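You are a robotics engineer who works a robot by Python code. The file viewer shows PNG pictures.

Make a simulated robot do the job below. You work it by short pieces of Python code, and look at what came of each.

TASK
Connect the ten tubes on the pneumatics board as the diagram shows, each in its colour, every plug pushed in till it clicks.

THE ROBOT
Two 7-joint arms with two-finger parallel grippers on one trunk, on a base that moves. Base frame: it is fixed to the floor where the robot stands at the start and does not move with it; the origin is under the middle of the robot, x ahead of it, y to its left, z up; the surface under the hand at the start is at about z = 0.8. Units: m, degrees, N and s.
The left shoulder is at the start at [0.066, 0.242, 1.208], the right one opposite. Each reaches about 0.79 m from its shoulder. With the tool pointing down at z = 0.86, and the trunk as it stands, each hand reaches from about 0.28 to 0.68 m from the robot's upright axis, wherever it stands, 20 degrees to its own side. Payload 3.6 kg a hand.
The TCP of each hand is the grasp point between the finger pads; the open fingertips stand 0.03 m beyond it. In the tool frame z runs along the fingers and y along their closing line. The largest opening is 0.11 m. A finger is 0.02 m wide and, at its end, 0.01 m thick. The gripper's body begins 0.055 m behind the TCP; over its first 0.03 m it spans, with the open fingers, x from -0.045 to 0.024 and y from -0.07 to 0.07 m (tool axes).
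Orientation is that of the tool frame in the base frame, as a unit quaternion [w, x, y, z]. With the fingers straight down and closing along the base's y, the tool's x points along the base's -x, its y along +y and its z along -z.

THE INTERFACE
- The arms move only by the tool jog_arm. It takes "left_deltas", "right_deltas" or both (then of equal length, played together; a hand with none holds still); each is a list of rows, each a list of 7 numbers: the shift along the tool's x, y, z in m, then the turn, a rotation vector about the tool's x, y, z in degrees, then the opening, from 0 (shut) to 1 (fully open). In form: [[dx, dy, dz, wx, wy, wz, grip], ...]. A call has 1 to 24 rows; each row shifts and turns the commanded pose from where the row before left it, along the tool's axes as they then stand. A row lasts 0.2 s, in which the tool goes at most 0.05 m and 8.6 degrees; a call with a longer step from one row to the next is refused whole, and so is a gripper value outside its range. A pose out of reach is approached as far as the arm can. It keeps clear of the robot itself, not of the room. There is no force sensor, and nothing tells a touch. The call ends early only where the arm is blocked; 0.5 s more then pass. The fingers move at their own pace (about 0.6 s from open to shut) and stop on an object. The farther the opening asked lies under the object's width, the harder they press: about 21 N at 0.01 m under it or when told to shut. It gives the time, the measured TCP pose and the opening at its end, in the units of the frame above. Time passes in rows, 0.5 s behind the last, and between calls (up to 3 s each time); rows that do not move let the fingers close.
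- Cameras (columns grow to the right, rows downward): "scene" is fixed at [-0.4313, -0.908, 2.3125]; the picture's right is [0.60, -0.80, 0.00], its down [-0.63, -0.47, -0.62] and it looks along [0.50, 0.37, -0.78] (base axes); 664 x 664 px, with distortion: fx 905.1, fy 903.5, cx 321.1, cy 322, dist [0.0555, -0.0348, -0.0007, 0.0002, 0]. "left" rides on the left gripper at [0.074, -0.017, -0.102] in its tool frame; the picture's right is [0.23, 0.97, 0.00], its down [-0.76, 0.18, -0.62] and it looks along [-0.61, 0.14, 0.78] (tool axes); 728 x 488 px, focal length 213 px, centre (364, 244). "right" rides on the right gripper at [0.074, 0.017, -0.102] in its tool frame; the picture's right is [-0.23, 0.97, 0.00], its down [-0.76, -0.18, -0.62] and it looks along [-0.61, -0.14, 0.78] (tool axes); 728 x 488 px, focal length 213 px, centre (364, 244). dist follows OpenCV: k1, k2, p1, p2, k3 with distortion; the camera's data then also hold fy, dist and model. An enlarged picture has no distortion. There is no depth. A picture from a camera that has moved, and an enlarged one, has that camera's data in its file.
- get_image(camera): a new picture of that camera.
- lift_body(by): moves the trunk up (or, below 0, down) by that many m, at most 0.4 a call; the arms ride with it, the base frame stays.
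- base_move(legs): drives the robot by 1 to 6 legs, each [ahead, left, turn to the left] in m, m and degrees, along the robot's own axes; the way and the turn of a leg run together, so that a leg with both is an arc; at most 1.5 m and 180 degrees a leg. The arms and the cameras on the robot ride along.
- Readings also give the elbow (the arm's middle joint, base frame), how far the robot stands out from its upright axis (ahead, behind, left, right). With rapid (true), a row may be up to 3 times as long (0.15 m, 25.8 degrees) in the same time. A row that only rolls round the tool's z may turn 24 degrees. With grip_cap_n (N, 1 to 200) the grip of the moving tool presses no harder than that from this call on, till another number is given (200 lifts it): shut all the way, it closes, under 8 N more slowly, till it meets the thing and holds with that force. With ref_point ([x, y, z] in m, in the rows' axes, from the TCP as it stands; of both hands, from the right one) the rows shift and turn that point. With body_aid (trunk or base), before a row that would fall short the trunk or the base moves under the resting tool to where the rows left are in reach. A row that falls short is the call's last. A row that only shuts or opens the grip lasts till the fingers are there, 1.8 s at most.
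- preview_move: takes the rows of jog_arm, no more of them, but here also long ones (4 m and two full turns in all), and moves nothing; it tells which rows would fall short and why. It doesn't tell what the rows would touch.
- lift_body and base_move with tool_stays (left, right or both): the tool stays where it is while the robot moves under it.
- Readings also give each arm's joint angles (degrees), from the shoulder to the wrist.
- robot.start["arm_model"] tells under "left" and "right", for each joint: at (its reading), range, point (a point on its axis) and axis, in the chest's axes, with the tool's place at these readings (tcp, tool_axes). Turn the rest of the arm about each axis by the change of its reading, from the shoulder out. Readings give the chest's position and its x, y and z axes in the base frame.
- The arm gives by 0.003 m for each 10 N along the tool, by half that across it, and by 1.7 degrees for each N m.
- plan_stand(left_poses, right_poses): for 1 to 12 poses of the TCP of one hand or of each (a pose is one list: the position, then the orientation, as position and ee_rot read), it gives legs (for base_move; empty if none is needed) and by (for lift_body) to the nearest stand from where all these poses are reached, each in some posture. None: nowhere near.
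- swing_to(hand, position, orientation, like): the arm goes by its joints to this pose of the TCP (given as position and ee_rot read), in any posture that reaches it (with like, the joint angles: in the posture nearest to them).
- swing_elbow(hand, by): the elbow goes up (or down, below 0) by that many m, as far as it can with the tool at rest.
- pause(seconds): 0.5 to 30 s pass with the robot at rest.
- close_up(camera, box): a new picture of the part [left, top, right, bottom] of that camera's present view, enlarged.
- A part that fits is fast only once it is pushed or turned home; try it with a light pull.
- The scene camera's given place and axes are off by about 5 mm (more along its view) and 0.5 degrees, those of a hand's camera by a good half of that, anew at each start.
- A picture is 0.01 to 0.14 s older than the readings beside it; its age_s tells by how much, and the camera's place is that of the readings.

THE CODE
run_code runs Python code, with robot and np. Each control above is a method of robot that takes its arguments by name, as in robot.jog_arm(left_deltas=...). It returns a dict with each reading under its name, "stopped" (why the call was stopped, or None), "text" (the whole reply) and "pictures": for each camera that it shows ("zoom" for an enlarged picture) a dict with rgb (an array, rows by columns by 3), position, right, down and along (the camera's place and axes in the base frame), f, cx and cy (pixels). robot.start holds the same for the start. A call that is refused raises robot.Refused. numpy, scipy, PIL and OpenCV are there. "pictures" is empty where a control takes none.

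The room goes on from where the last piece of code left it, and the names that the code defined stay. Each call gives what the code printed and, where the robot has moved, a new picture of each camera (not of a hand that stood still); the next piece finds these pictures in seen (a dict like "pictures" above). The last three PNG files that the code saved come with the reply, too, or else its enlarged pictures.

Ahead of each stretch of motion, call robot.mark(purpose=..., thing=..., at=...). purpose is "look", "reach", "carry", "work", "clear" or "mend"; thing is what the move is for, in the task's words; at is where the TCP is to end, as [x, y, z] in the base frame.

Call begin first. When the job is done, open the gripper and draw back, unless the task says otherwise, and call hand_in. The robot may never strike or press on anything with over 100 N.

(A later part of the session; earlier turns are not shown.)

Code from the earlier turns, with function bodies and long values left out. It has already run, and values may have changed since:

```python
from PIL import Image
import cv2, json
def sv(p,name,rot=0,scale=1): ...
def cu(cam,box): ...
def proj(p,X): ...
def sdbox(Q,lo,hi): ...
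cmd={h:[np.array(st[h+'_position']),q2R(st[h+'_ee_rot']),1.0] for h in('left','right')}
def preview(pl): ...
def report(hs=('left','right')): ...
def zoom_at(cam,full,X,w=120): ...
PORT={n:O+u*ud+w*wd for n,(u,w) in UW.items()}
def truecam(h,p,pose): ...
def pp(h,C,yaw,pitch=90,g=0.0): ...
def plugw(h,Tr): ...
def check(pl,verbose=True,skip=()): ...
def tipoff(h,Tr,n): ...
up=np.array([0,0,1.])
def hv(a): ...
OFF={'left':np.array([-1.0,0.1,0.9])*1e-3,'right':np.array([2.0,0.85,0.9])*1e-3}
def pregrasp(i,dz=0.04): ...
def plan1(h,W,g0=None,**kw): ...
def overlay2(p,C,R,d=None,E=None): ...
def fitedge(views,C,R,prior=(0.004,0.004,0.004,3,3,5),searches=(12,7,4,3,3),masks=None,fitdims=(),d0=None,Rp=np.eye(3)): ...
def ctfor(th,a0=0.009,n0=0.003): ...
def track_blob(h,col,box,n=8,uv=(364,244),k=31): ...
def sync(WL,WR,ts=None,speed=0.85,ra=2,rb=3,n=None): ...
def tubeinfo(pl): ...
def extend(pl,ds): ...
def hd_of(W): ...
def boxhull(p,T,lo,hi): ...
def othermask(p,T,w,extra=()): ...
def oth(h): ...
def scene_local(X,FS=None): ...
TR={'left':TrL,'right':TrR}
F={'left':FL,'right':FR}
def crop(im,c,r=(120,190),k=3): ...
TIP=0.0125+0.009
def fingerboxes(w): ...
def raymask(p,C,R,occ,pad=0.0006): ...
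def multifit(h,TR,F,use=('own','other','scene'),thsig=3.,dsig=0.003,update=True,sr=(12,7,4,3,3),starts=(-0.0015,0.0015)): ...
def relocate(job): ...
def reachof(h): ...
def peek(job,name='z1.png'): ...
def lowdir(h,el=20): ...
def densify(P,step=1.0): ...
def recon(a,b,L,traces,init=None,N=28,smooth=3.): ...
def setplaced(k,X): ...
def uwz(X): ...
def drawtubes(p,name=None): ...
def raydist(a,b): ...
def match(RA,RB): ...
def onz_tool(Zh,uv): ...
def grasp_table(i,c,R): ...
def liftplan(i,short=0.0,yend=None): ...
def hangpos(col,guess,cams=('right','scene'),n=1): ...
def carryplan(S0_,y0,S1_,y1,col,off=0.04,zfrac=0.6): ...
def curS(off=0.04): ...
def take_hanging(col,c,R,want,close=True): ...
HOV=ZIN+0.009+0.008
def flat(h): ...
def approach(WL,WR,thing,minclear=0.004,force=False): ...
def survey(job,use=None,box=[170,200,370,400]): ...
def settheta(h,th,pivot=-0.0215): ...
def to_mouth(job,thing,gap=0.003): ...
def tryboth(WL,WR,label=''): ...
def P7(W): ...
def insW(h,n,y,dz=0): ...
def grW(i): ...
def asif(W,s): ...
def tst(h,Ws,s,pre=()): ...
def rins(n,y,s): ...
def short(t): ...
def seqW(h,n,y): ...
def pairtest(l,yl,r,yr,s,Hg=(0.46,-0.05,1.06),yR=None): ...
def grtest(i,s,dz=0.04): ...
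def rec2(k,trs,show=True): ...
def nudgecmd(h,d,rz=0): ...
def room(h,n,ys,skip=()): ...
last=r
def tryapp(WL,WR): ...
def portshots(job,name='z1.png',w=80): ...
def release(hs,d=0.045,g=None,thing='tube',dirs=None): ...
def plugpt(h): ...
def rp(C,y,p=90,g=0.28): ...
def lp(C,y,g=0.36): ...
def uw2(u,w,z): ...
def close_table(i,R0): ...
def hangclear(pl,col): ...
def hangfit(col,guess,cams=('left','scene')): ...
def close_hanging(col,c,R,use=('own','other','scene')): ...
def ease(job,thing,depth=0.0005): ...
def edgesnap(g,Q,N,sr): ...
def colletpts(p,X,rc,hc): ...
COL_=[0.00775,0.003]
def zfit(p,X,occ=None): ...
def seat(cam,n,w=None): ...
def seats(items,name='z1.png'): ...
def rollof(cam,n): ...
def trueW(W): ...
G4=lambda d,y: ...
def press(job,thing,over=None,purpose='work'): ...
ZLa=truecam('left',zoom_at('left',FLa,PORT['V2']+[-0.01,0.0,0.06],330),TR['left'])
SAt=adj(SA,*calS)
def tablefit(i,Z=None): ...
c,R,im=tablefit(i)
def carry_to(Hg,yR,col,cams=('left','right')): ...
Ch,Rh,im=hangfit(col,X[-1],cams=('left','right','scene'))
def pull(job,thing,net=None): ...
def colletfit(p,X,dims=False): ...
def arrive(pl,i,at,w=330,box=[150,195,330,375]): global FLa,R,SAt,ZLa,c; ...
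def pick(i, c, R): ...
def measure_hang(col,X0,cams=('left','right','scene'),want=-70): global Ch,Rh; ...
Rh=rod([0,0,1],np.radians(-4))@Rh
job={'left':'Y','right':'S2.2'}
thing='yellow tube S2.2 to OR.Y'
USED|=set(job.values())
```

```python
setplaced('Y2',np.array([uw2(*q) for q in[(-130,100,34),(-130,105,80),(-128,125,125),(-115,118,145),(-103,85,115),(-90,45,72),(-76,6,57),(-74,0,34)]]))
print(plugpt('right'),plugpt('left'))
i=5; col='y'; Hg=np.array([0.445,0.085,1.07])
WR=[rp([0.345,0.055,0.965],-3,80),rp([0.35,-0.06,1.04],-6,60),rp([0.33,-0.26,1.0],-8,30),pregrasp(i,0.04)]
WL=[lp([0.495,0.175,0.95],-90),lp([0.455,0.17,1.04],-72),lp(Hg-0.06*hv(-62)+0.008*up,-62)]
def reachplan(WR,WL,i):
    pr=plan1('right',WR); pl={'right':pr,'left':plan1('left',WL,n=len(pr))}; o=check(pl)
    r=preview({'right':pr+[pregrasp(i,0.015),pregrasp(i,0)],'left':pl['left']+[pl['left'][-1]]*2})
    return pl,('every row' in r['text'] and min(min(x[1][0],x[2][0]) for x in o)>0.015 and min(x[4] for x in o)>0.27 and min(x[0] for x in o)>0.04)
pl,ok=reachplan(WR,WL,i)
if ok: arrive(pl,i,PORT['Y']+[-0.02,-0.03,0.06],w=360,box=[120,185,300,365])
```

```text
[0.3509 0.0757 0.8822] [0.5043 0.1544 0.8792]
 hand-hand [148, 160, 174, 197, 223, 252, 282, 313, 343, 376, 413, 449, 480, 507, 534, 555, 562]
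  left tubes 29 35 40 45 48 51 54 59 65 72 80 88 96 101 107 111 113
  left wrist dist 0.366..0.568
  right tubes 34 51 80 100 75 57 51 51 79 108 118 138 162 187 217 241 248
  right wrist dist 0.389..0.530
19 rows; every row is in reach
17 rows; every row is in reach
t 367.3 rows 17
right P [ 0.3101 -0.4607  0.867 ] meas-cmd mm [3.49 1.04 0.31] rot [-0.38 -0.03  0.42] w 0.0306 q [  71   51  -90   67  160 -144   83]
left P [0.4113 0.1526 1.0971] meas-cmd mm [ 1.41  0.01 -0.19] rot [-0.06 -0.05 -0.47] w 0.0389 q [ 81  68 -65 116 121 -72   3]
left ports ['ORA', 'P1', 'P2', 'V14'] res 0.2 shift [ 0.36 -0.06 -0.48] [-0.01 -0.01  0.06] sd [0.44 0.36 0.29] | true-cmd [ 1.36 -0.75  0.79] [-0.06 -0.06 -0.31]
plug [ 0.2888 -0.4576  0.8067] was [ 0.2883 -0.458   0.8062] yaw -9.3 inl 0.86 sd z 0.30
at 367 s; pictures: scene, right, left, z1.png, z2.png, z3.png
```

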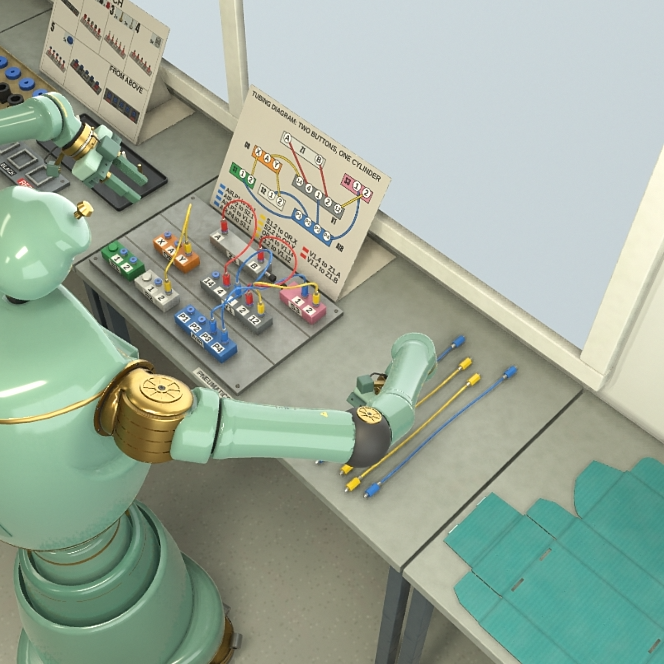

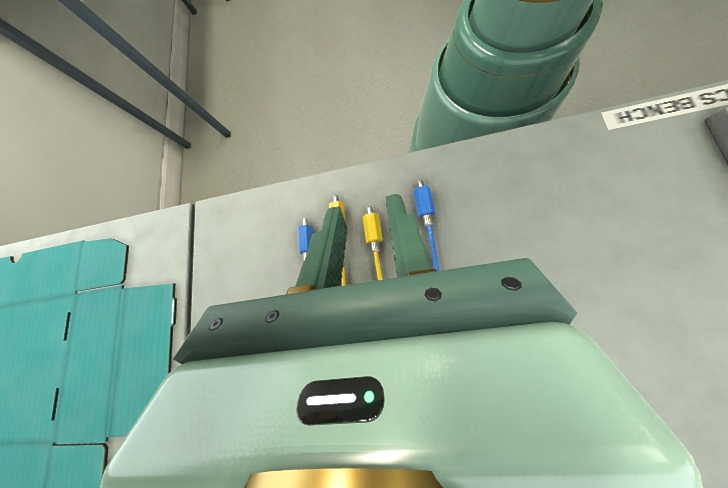

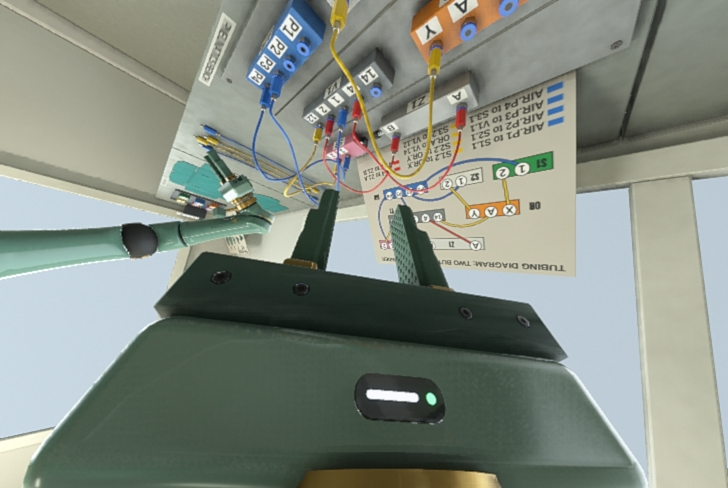

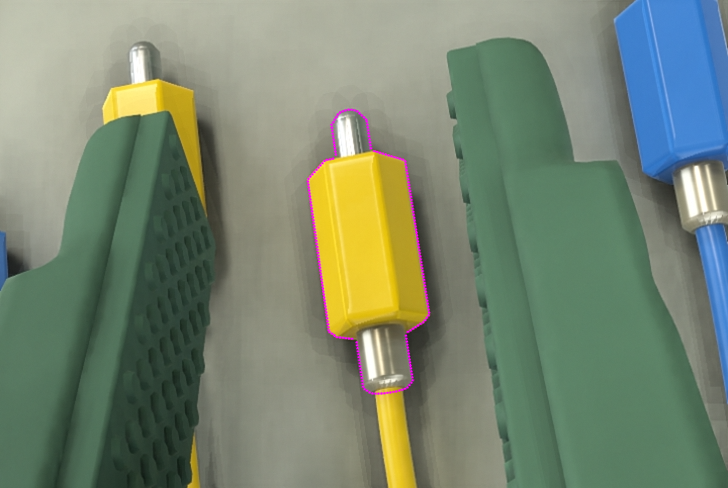

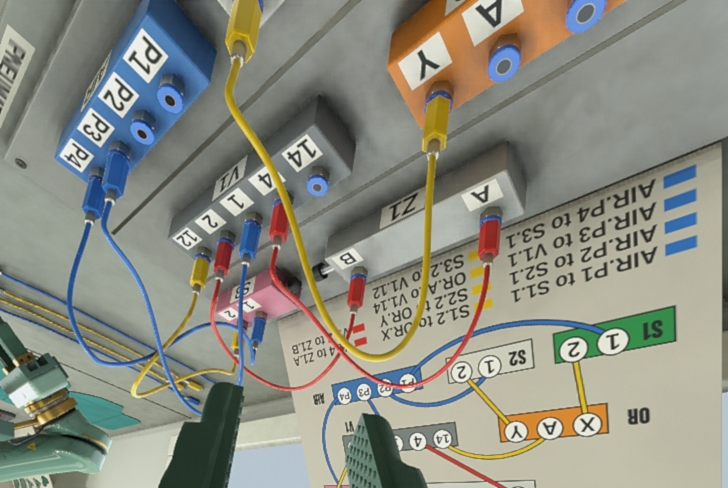

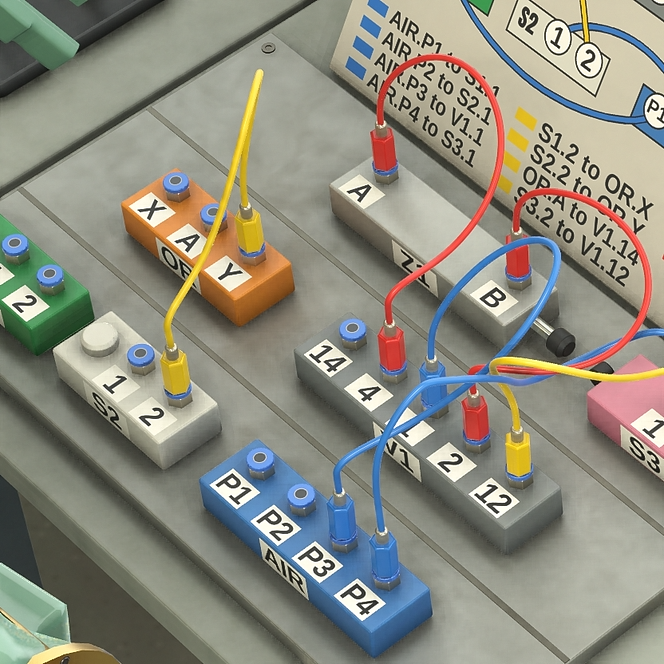

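```python
rec2('Y2',[(SAt,[(247,205),(244,170),(248,130),(256,90),(260,72),(252,95),(238,150),(222,215),(203,258),(182,290),(168,322),(171,345)]),
 (ZLa,[(432,155),(428,210),(425,270),(415,325),(397,352),(372,359),(345,343),(320,305),(300,255),(285,205),(265,160),(242,122),(229,95),(235,62)])])
Image.fromarray(np.hstack([drawtubes(SAt)[30:518],drawtubes(ZLa)])).save('z2.png')
room('right','V14',[-20,-10,0,10,15,20,25]); room('left','ORA',[-100,-90,-80,-70,-60])
pick(i,c,R)
```

```text
cost 43.6
Y2 matched length 0.284
[[-130, 100, 34], [-129, 102, 55], [-129, 105, 76], [-127, 110, 97], [-124, 115, 118], [-118, 116, 138], [-105, 105, 150], [-94, 88, 145], [-87, 74, 130], [-82, 62, 113], [-80, 50, 95], [-79, 36, 79], [-77, 19, 68], [-73, 2, 55], [-74, 0, 34]]
right V14 -20 R1 16 Y2 -16
right V14 -10 R1 16 Y2 -12
right V14 0 R1 11 Y2 -7
right V14 10 B3 27 R1 8 Y2 -1
right V14 15 B3 22 R1 7 Y2 4
right V14 20 B3 17 R1 5 Y2 9
right V14 25 B4 29 B3 12 R1 4 Y2 15
left ORA -100 Y2 22
left ORA -90 Y2 21
left ORA -80 Y2 20
left ORA -70 Y2 17
left ORA -60 Y2 15
aim -1.2 mm
4 rows; every row is in reach
open: c [-3.97 -0.54 28.27] theta 40.0 side 0.1 roll 0.6 inl 0.84 fingertip below axis 5.7 mm by picture, 5.0 by readings
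width 0.0135 lowered 0
 hand-hand [568, 558, 552, 550, 549, 548, 548, 550, 552, 555, 561, 566, 568, 569, 570, 572, 574, 576, 578, 580, 581]
  right tubes 247 247 246 247 248 249 253 257 258 261 267 277 275 272 275 277 280 283 285 288 289
  right wrist dist 0.437..0.534
21 rows; every row is in reach
t 373.7 rows 21
right P [ 0.5969 -0.5056  1.0863] meas-cmd mm [ 4.4   3.78 -0.31] rot [-0.16  0.38  0.56] w 0.0135 q [ 78  52 -54  76  80 -85  51]
at 374 s; pictures: scene, right, z2.png, z1.png
```

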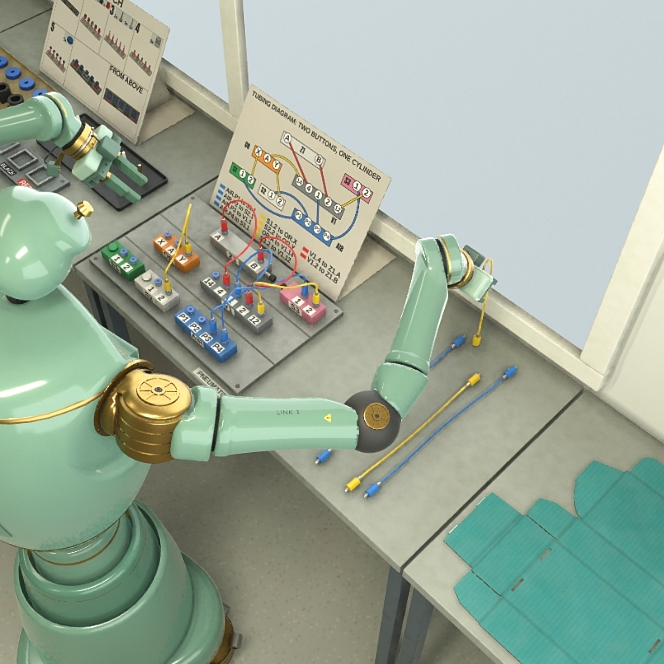

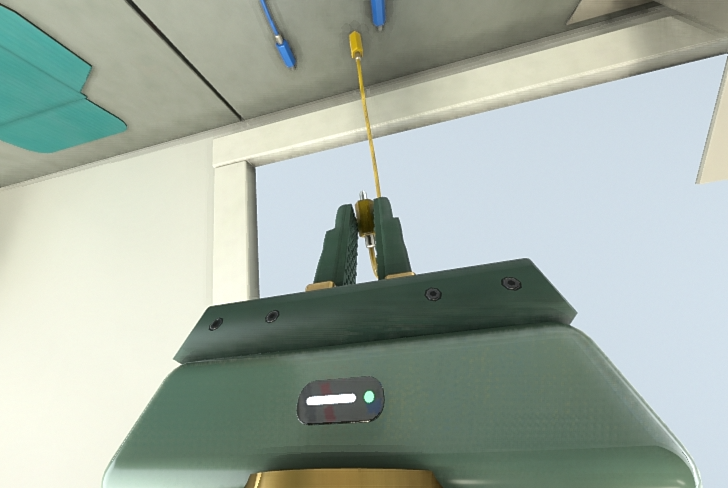

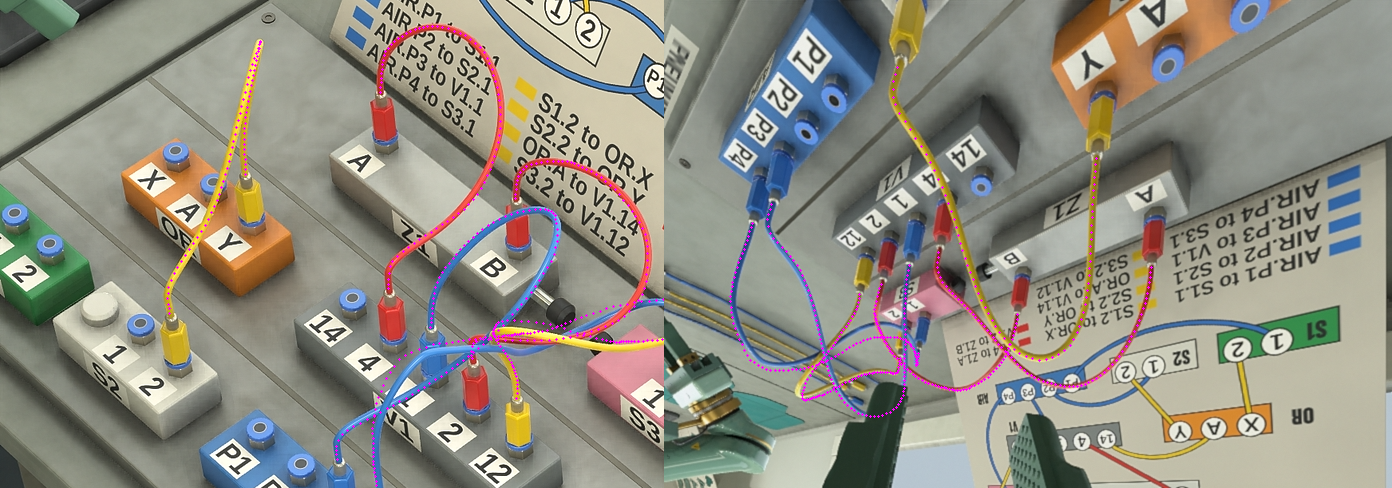

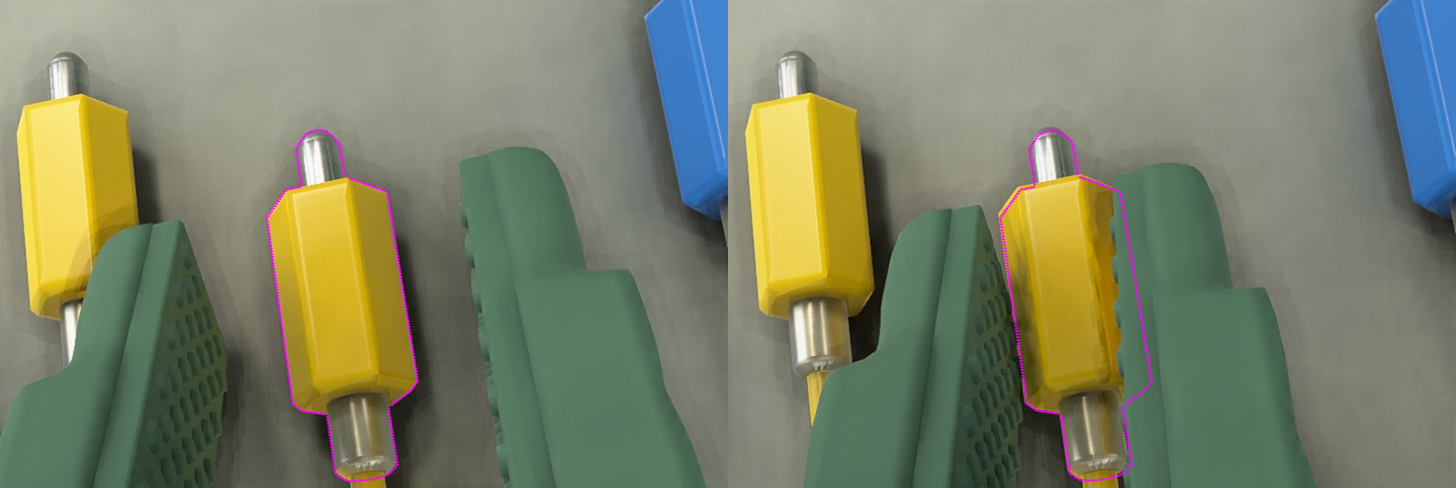

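```python
carry_to(Hg,80,col)
X=hangpos(col,Hg,cams=('left','right'),n=2)
```

```text
n 23 hanging plug clearance [291, 287, 277, 261, 237, 207, 177, 154, 142, 131, 118, 96, 68, 50, 56, 78, 98, 72, 58, 54, 55, 56, 56]
 hand-hand [582, 582, 577, 569, 555, 537, 519, 503, 485, 464, 440, 409, 377, 344, 312, 280, 250, 225, 206, 192, 182, 177, 177]
  right tubes 290 293 290 285 280 278 282 292 308 319 322 322 319 315 313 314 319 327 320 315 313 313 313
  right wrist dist 0.471..0.543
23 rows; every row is in reach
t 380.9 rows 23
right P [0.4351 0.0249 1.3391] meas-cmd mm [ 0.69  1.36 -0.01] rot [-0.17  0.05  0.43] w 0.0135 q [ 111   -1  -51   62  130 -112   26]
[0.4379 0.086  1.072 ] 0.2
[0.4379 0.086  1.0721] 0.2
at 382 s; pictures: scene, right, 1737_zoom.png, 1738_zoom.png, 1739_zoom.png
```

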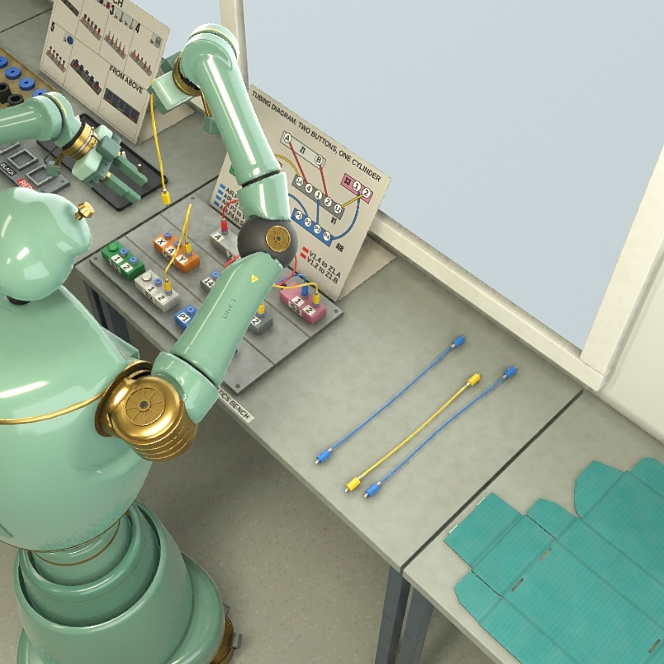

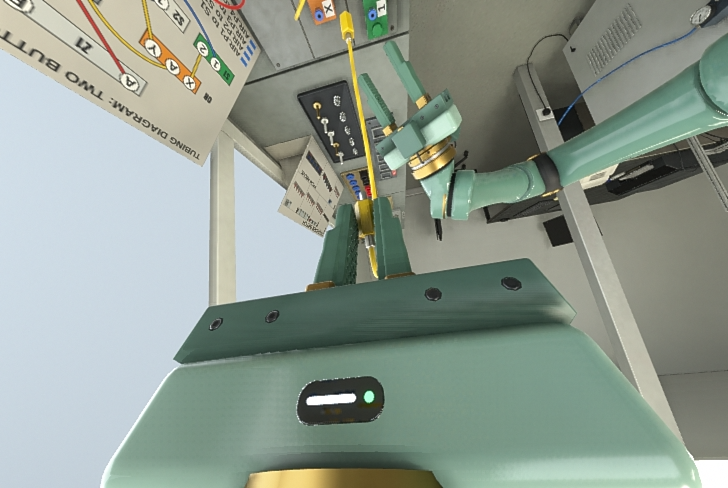

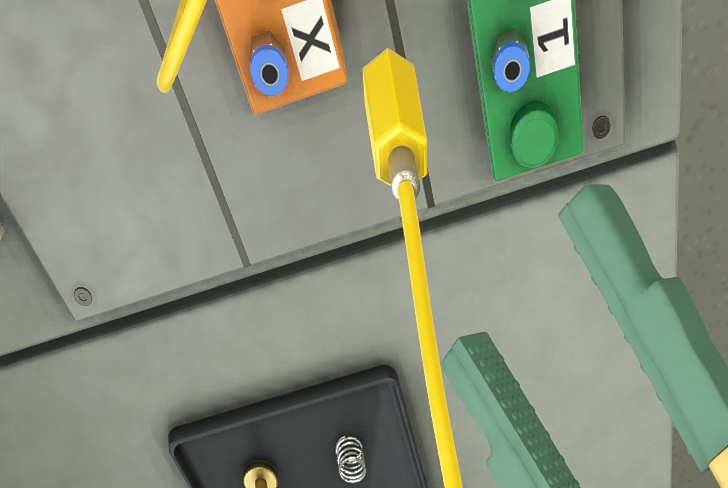

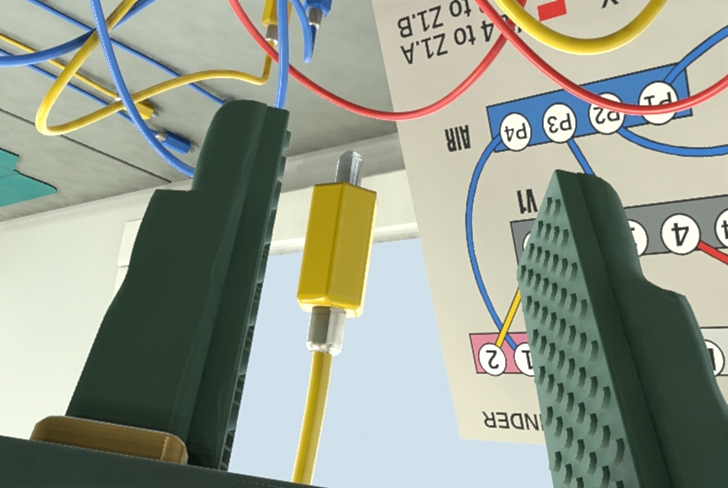

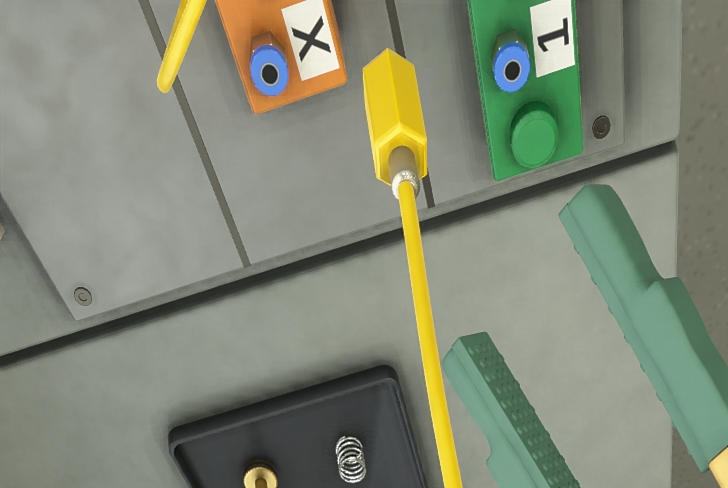

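```python
measure_hang(col,X[-1],want=-62)
```

```text
[0.438 0.086 1.072] 0.2
[0.438 0.086 1.072] 0.1
hang [0.4384 0.0864 1.0732] axis [-0.0123 -0.0213 -0.9997] ray misses [0.5 0.1 0.6] inl 0.54 corner heading 8
grasp heading -52 set 10 deg left, offset 39 mm
at 382 s; pictures: z1.png
```

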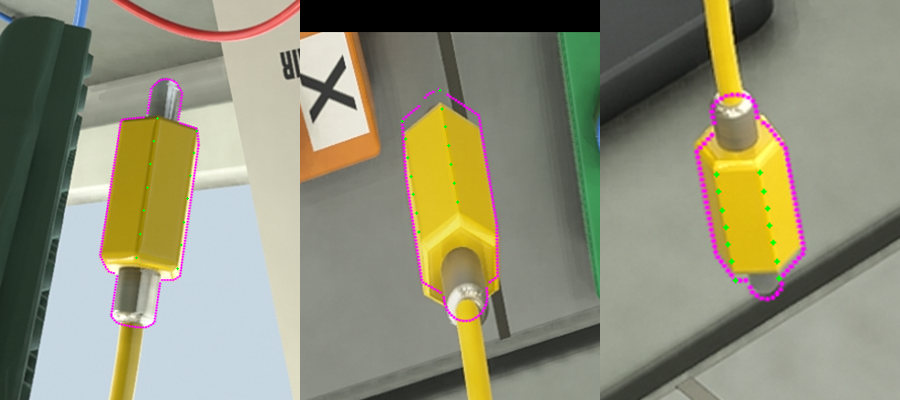

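```python
G,hd=take_hanging(col,Ch,Rh,-62); im=close_hanging(col,Ch,Rh); flat('left'); Image.fromarray(im).save('z1.png'); report()
job={'left':'ORA','right':'V14'}; thing='yellow tube OR.A to V1.14'
yl,yr=-72,17
WL=[pp('left',[0.485,0.14,1.06],-62),pp('left',[0.508,0.16,0.995],-69),pp('left',PORT['ORA']+[0.001,0.004,0.07],yl),pp('left',PORT['ORA']+HOV*up,yl)]
WR=[pp('right',[0.46,0.028,1.23],45),pp('right',[0.481,0.017,1.07],22),pp('right',PORT['V14']+[0.0,-0.003,0.095],yr+1),pp('right',PORT['V14']+HOV*up,yr)]
pl=tryapp(WL,WR)
```

```text
heading -52
tubes 0.071 hands 0.124
6 rows; every row is in reach
in tool [ 3.2 -0.7 24.3] off [ 1.5 -0.7 -1.1] ray miss 2.1
width 0.0119
left c [ 1.09  0.43 25.65] theta 41.8 side -0.3 roll 25.1 was c [ 3.22  0.   24.25] theta 42.1 side 0.0 roll 30.0 inl 0.47 n 185 tip moved [-2.22  0.32  1.48]
left P [0.4265 0.0991 1.0917] meas-cmd mm [-1.79 -0.53 -0.12] rot [-0.2   0.02 -0.32] w 0.0119 q [ 84  60 -69 119 104 -69  27]
right P [0.4341 0.0233 1.3364] meas-cmd mm [-0.31 -0.24 -2.71] rot [-0.17  0.05  0.43] w 0.0135 q [ 111    0  -51   63  130 -112   26]
 hand-hand [126, 131, 139, 143, 140, 136, 134, 135, 136, 139, 133, 124, 115, 108, 103, 101, 100]
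  left tubes 72 71 71 72 72 71 68 61 54 48 43 36 30 24 21 19 19
  left wrist dist 0.359..0.505
  right tubes 311 306 294 278 257 233 203 167 131 98 69 48 41 22 12R1 8R1 6R1
  right wrist dist 0.445..0.539
 span/dz/devL/devR 45/246/-39/9 57/240/-42/10 72/229/-43/13 87/214/-43/18 101/196/-42/24 113/174/-40/30 124/152/-39/37 134/128/-36/44 141/107/-34/50 146/86/-32/55 146/66/-30/58 144/50/-29/60 140/36/-27/61 135/21/-27/62 132/9/-27/63 130/2/-27/63 129/0/-27/63
19 rows; every row is in reach
at 384 s; pictures: scene, left, z1.png
```

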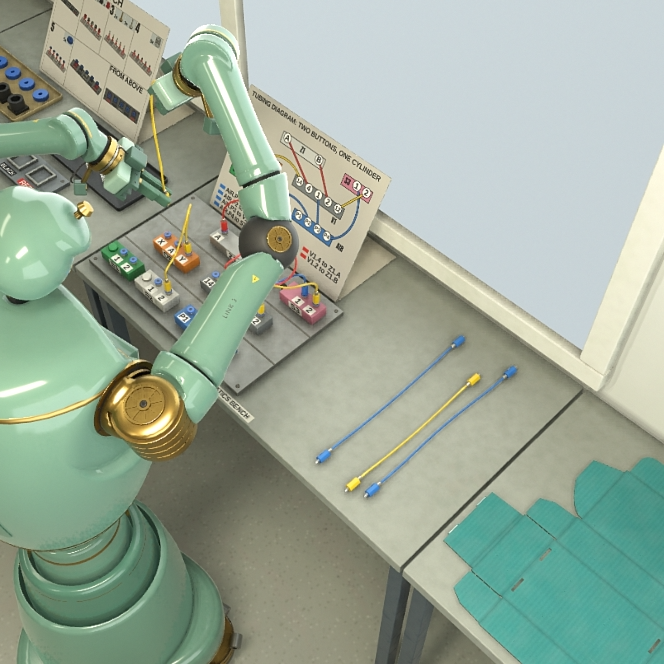

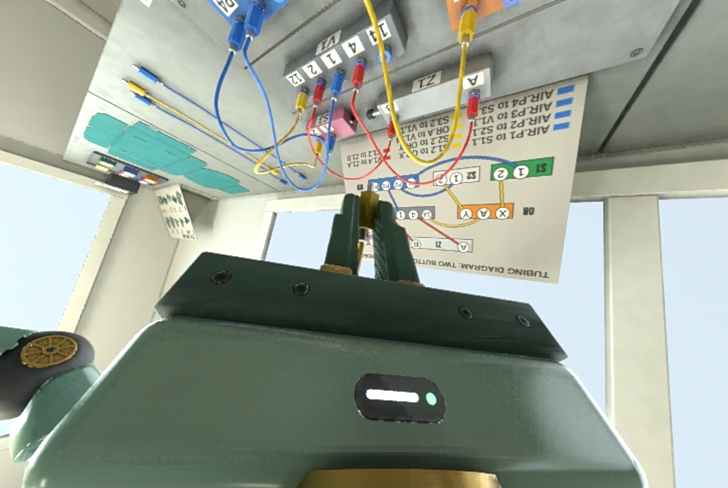

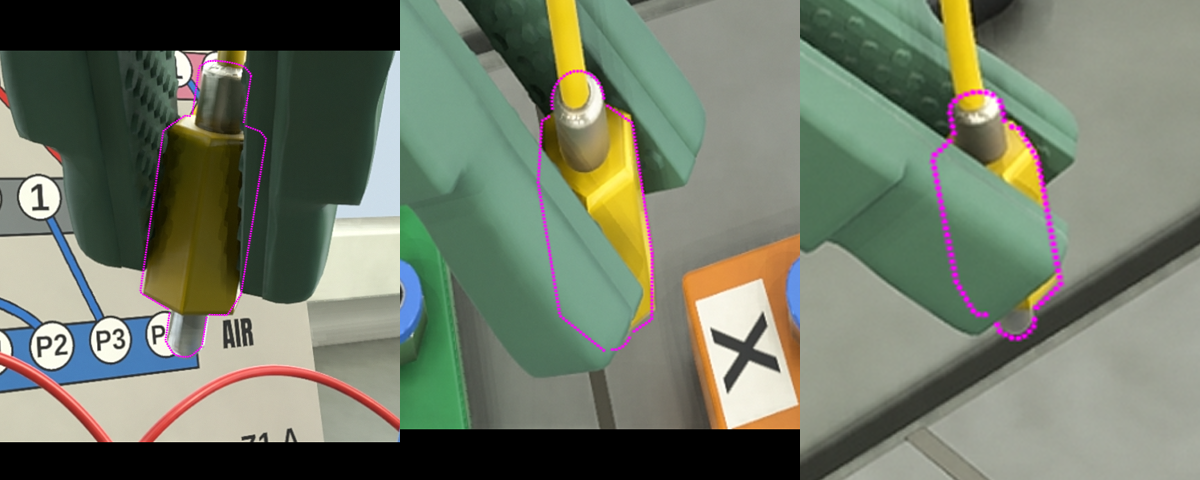

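```python
def plugpts(n):
    t=np.linspace(0,2*np.pi,18,endpoint=False)
    return np.vstack([PORT[n]+np.c_[r*np.cos(t),r*np.sin(t),np.full(18,z)] for r,z in[(.0075,z) for z in np.linspace(0,.025,6)]+[(.0045,.03),(.0045,.034),(.002,.04),(.002,.047),(.002,.054)]])
def fingerroom(h,n,nb,y,w):
    W=pp(h,PORT[n]+0.0125*up,y); Q=(plugpts(nb)-W[0]-OFF[h])@W[1]
    return min(sdbox(Q,lo,hi).min() for lo,hi in fingerboxes(w))
for y in(0,5,10,14,17,20): print(y,[round(fingerroom('right','V14','V4',y,w)*1e3,1) for w in(0.014,0.019,0.0225)])
Z=cu('right',[290,170,460,284]); sv(Z,'z1.png',rot=180)
```

```text
0 [np.float64(10.0), np.float64(7.5), np.float64(5.8)]
5 [np.float64(9.3), np.float64(6.8), np.float64(5.0)]
10 [np.float64(8.3), np.float64(5.8), np.float64(4.1)]
14 [np.float64(7.4), np.float64(4.9), np.float64(3.2)]
17 [np.float64(6.7), np.float64(4.2), np.float64(2.4)]
20 [np.float64(5.8), np.float64(3.3), np.float64(1.6)]
at 384 s; pictures: z1.png
```

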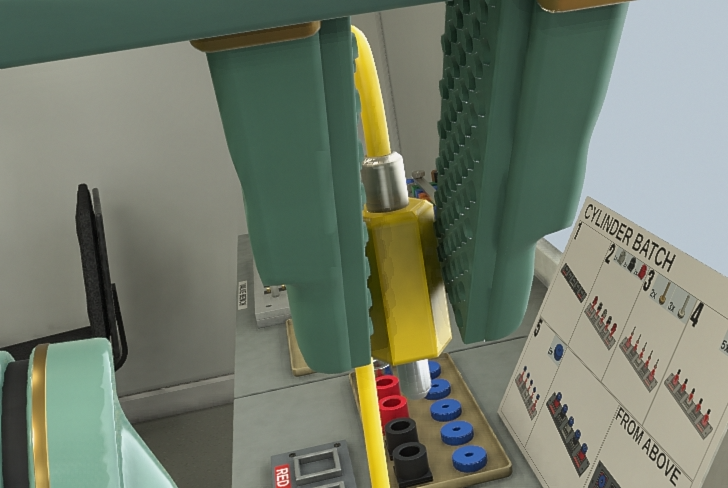

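```python
yr=13.5
WR=[pp('right',[0.46,0.028,1.23],44),pp('right',[0.481,0.017,1.07],20),pp('right',PORT['V14']+[0.0,-0.004,0.095],yr+2),pp('right',PORT['V14']+HOV*up+[0,-0.0005,0],yr)]
if approach(WL,WR,thing): survey(job,box=[100,170,300,370],use={'right':('own','other')})
```

```text
hand-hand [126, 131, 139, 143, 140, 136, 134, 135, 136, 139, 133, 124, 116, 109, 104, 101, 100]
  left tubes 72 71 71 72 72 71 68 61 54 48 43 36 30 25 22 19 19
  left wrist dist 0.359..0.505
  right tubes 311 306 295 279 259 234 206 171 134 100 70 49 41 22 11R1 9R1 7R1
  right wrist dist 0.446..0.539
 span/dz/devL/devR 45/246/-39/9 57/241/-42/10 72/230/-43/14 86/215/-43/19 100/197/-42/25 113/176/-41/31 123/154/-39/38 133/131/-37/45 140/108/-34/51 145/87/-32/56 147/68/-31/60 144/51/-29/62 140/36/-27/63 137/21/-27/65 133/9/-27/66 130/2/-27/66 130/0/-27/66
19 rows; every row is in reach
17 rows; every row is in reach
left ports ['S2.1'] res 0.0 shift [ 0.39 -0.19  0.16] [-0.   -0.    0.01] sd [0.31 0.8  0.43] | true-cmd [ 2.49 -0.78  0.67] [-0.23  0.09 -0.18]
right ports ['S2.1'] res 0.1 shift [ 1.7  -0.36  0.51] [ 0.01 -0.01 -0.02] sd [0.44 0.73 0.57] | true-cmd [-0.16  3.54 -2.68] [-0.11  0.34  0.37]
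left c [ 1.69 -0.13 25.  ] theta 41.6 side 0.4 roll 30.0 was c [ 1.09  0.   25.65] theta 41.8 side 0.0 roll 30.0 inl 0.69 n 294 tip moved [ 0.55  0.01 -0.61]
right c [-3.54  0.05 28.05] theta 40.5 side -0.1 roll 0.0 was c [-4.25  0.1  28.51] theta 40.0 side 0.0 roll 0.0 inl 0.64 n 242 tip moved [ 0.84 -0.08 -0.57]
left ORA tip offset mm [2.53 0.62 8.11] axis [ 0.0055 -0.0049 -1.    ]
right V14 tip offset mm [-1.4   1.97  4.09] axis [-0.0137 -0.0052 -0.9999]
at 388 s; pictures: scene, right, left, z1.png, z2.png
```

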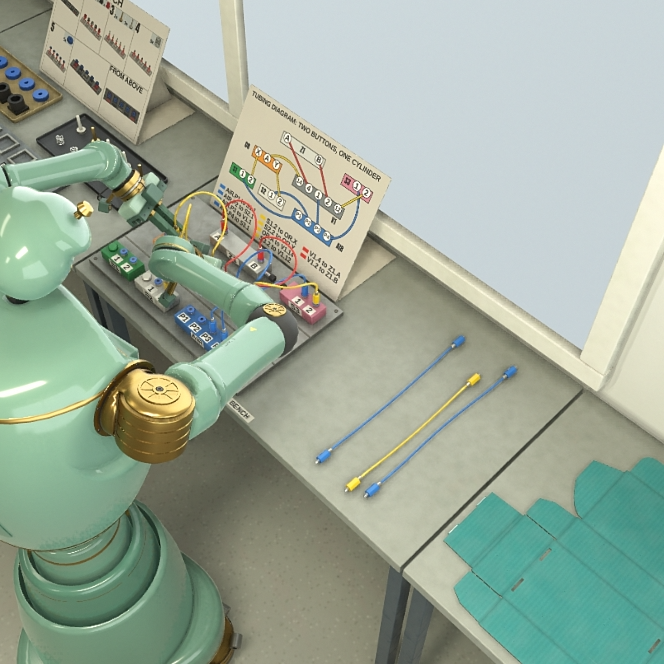

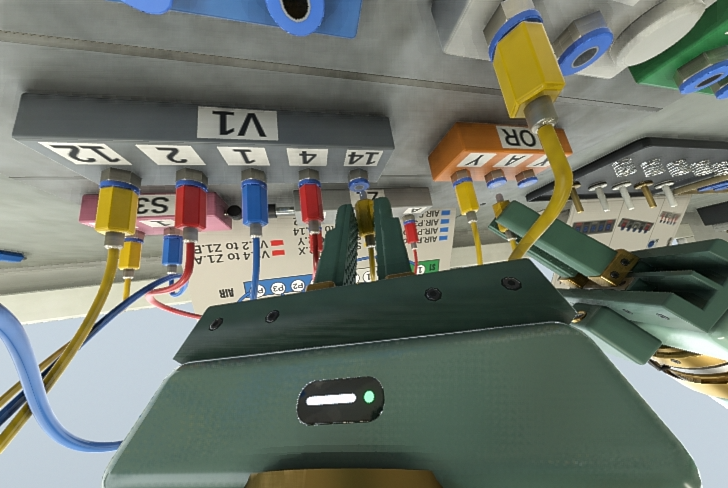

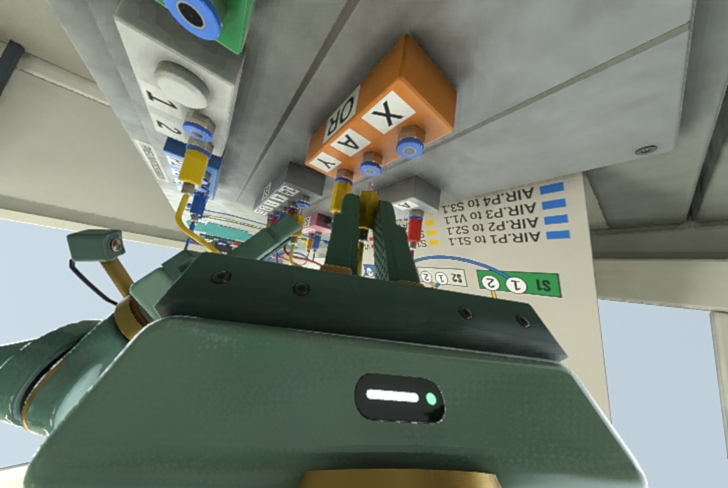

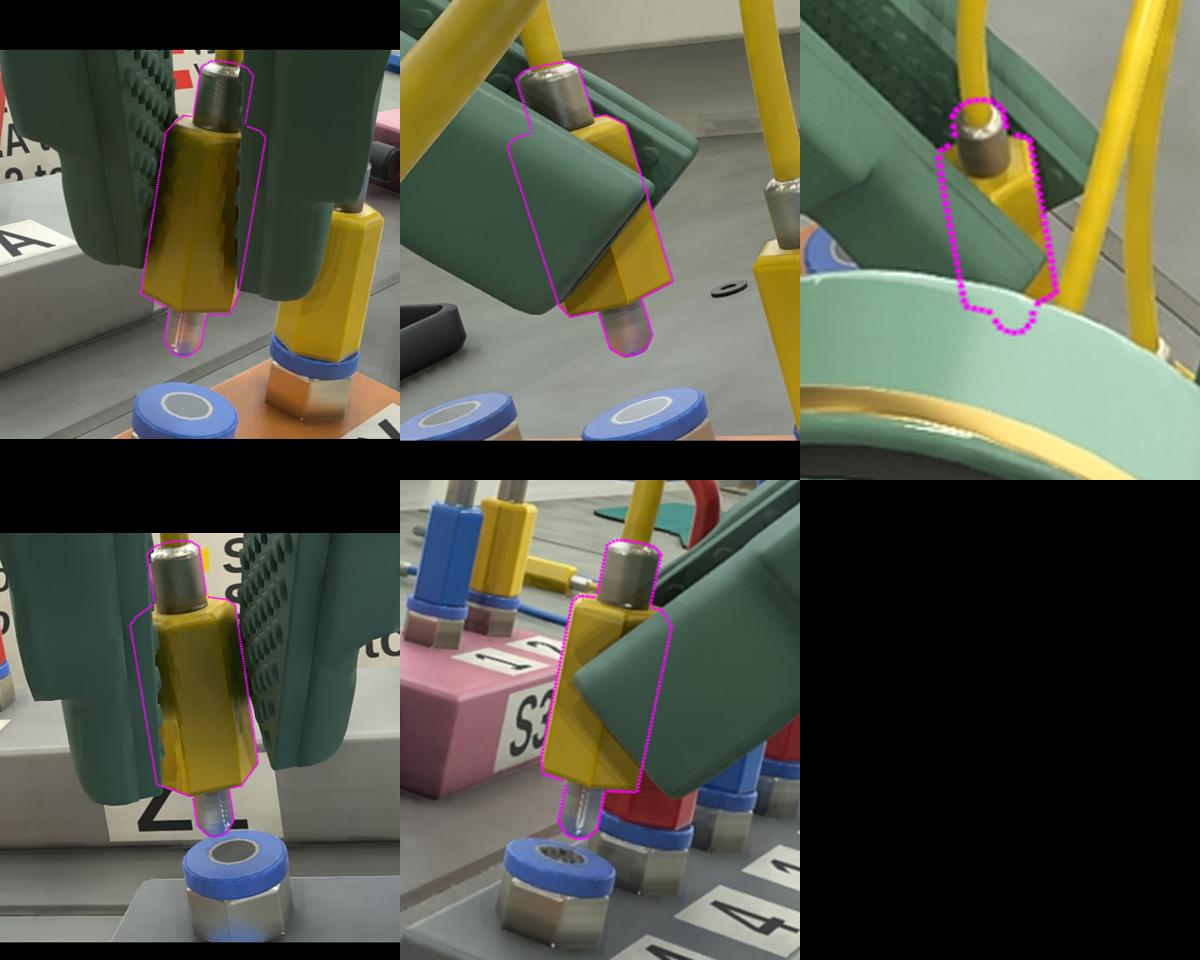

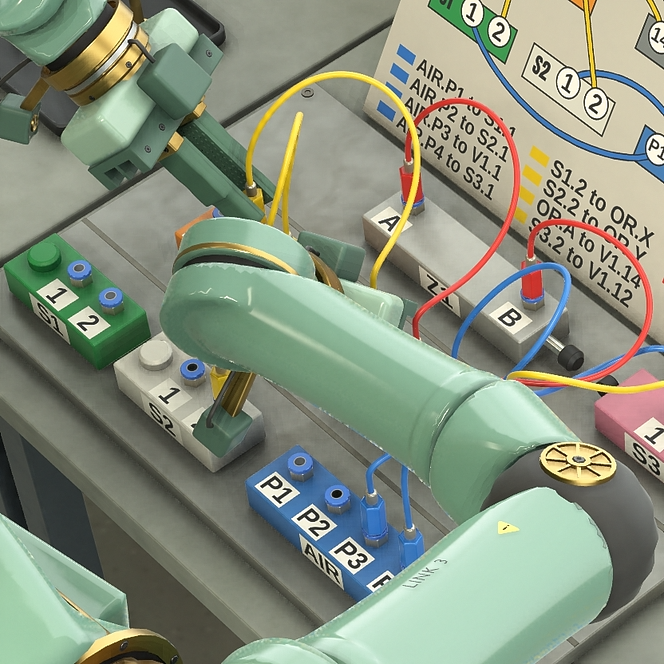

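```python
def relfit(job,name='z1.png'):
    rows=[[],[]]
    for h,n in job.items():
        X=PORT[n]; C_,R_=plugw(h,TR[h]); views=[];masks=[]; occ=[(TR[g],lo,hi) for g in cmd for lo,hi in fingerboxes(last[g+'_width']+0.0005)]; inf0=[]
        for g in(h,oth(h)):
            Ft=truecam(g,F[g],TR[g]); w=int(np.clip(213*0.085/((X-Ft['position'])@Ft['along']),60,200)); p=truecam(g,zoom_at(g,Ft,X+0.016*up,w),TR[g])
            inl,x=colletfit(p,X); p['cx']=p['cx']+x[0]; p['cy']=p['cy']+x[1]; views.append(p); masks.append(raymask(p,C_,R_,occ)); inf0.append(round(float(inl),2))
        best=None
        for d in([0,0,0],[.001,0,0],[-.001,0,0],[0,.001,0],[0,-.001,0]):
            o=fitedge(views,C_+d,R_,prior=(.002,.002,.002,.05,.05,.3),searches=(10,6,4,3),masks=masks)
            if best is None or o[2]['inl']>best[2]['inl']: best=o
        c,R,inf=best; d=c+TIP*R[:,2]-C_-TIP*R_[:,2]; TR[h]=(TR[h][0]+d,TR[h][1])
        print(h,n,'tip offset mm',(tipoff(h,TR[h],n)*1e3).round(2),'changed',(d*1e3).round(2),'inl %.2f'%inf['inl'],'collets',inf0)
        for k,p in enumerate(views):
            im=overlay2(p,c,R)
            for q in list(colletpts(p,X,*COL_)[0][::2])+[proj(p,X+z*up) for z in np.arange(0,0.012,0.001)]: cv2.circle(im,tuple(np.round(q*16).astype(int).tolist()),12,(0,255,0),-1,cv2.LINE_AA,4)
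            uv=proj(p,X+0.008*up); s=p['f']*0.034/((X-p['position'])@p['along']); im=cv2.warpAffine(im,np.array([[400/s,0,180-uv[0]*400/s],[0,400/s,220-uv[1]*400/s]]),(360,440),flags=cv2.INTER_CUBIC)
            rows[0].append(im[::-1,::-1])
    Image.fromarray(np.hstack(rows[0])).save(name)
relfit(job)
```

```text
left ORA tip offset mm [2.16 0.34 8.64] changed [-0.38 -0.29  0.52] inl 0.81 collets [0.56, 0.86]
right V14 tip offset mm [-1.54  1.86  4.61] changed [-0.15 -0.11  0.52] inl 0.71 collets [0.95, 0.94]
at 388 s; pictures: z1.png
```

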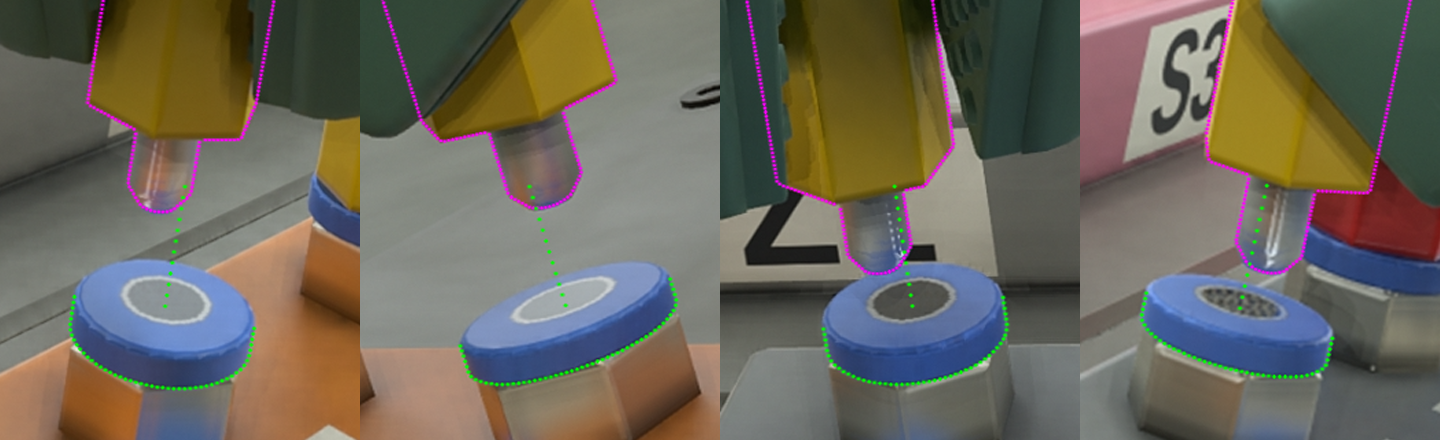

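```python
to_mouth(job,thing,gap=0.0028); relocate({}); relfit(job)
```

```text
3 rows; every row is in reach
left ports ['X', 'S2.1'] res 0.2 shift [ 0.81  0.51 -0.58] [-0.02  0.02  0.03] sd [0.14 0.18 0.14] | true-cmd [ 2.   -1.84 -0.12] [-0.22  0.13 -0.11]
right ports ['S2.1'] res 0.1 shift [ 1.07 -0.57 -0.04] [-0.01 -0.01 -0.01] sd [0.42 0.73 0.54] | true-cmd [-0.12  2.94 -1.02] [-0.13  0.19  0.45]
left ORA tip offset mm [-0.29 -0.53  2.39] changed [-0.17  0.23  0.91] inl 0.83 collets [0.52, 0.87]
right V14 tip offset mm [ 0.1  -0.83  4.5 ] changed [-0.19 -0.36  0.51] inl 0.60 collets [0.97, 0.92]
at 389 s; pictures: scene, left, z1.png
```

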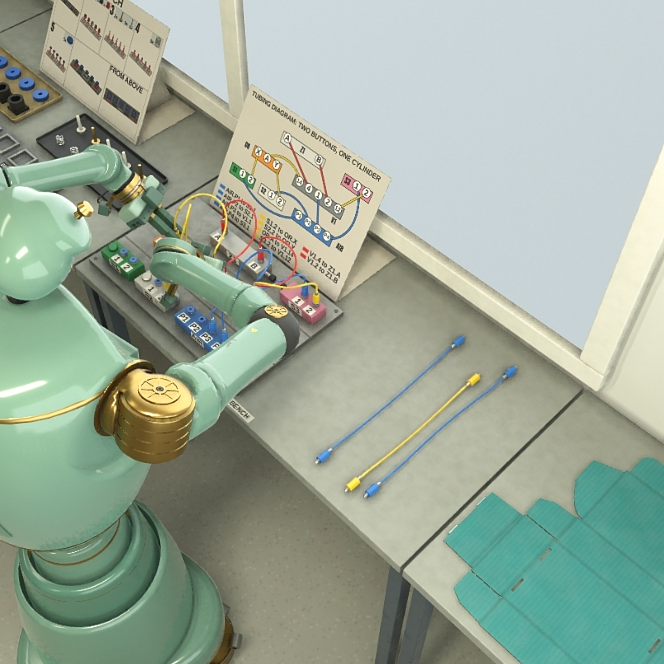

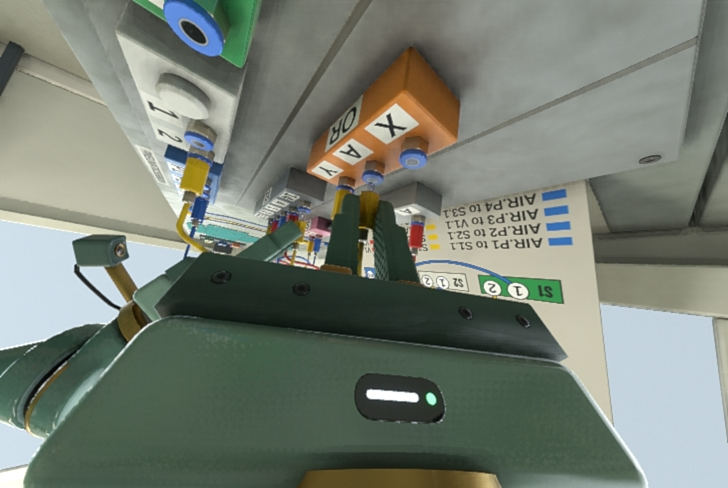

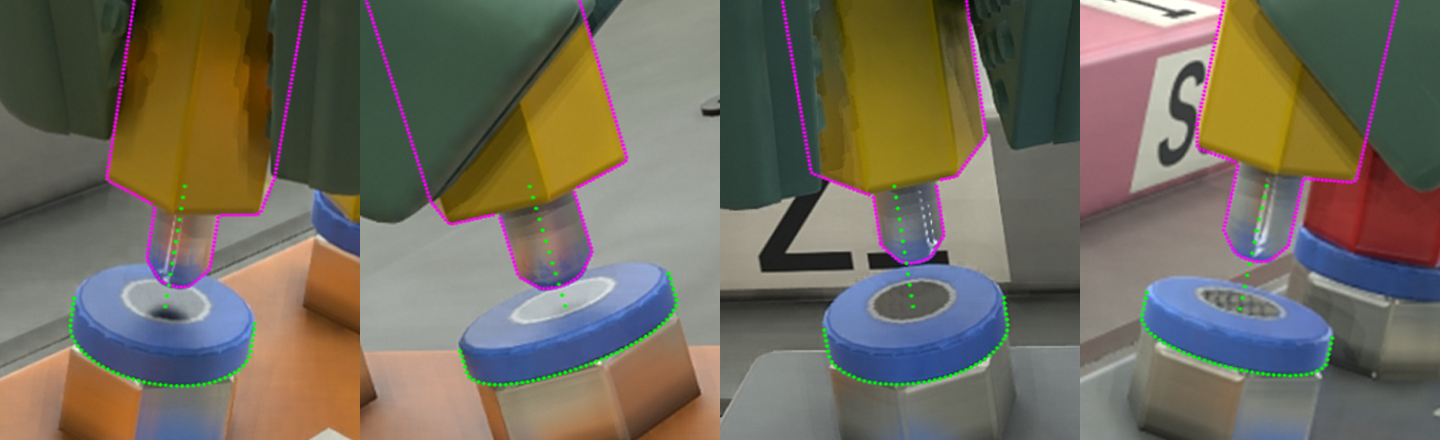

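```python
for h in job: TR[h]=(TR[h][0]-0.0005*up,TR[h][1])
press(job,thing); relocate(job); seats([('left','ORA'),('right','ORA'),('right','V14'),('left','V14'),('right','V4')]); sv(cu('scene',[100,170,300,370]),'z2.png')
```

```text
left reach 0.50 over 8.4
right reach 0.57 over 9.0
7 rows; every row is in reach
left ports ['S1.2', 'S2.1'] res 0.1 shift [ 0.19  0.   -0.1 ] [ 0.01 -0.01  0.03] sd [0.17 0.37 0.32] | true-cmd [ 1.06 -0.96  7.36] [-0.8  -0.41  0.13]
right ports ['S2.1'] res 0.0 shift [ 0.56 -0.33 -0.02] [-0.   -0.   -0.01] sd [0.43 0.73 0.45] | true-cmd [-2.36  1.77  7.52] [ 0.13 -0.72  0.41]
left ORA tip offset mm [ -0.02  -0.7  -10.1 ]
right V14 tip offset mm [-0.44 -0.4  -9.11]
left ORA gap 0.33 mm inl collet 0.06 plug 0.14
right ORA gap -0.40 mm inl collet 0.75 plug 0.52
right V14 gap 0.30 mm inl collet 0.77 plug 0.37
left V14 gap -0.18 mm inl collet 0.93 plug 0.22
right V4 gap -0.02 mm inl collet 0.88 plug 0.44
at 391 s; pictures: scene, right, left, z1.png, z2.png
```

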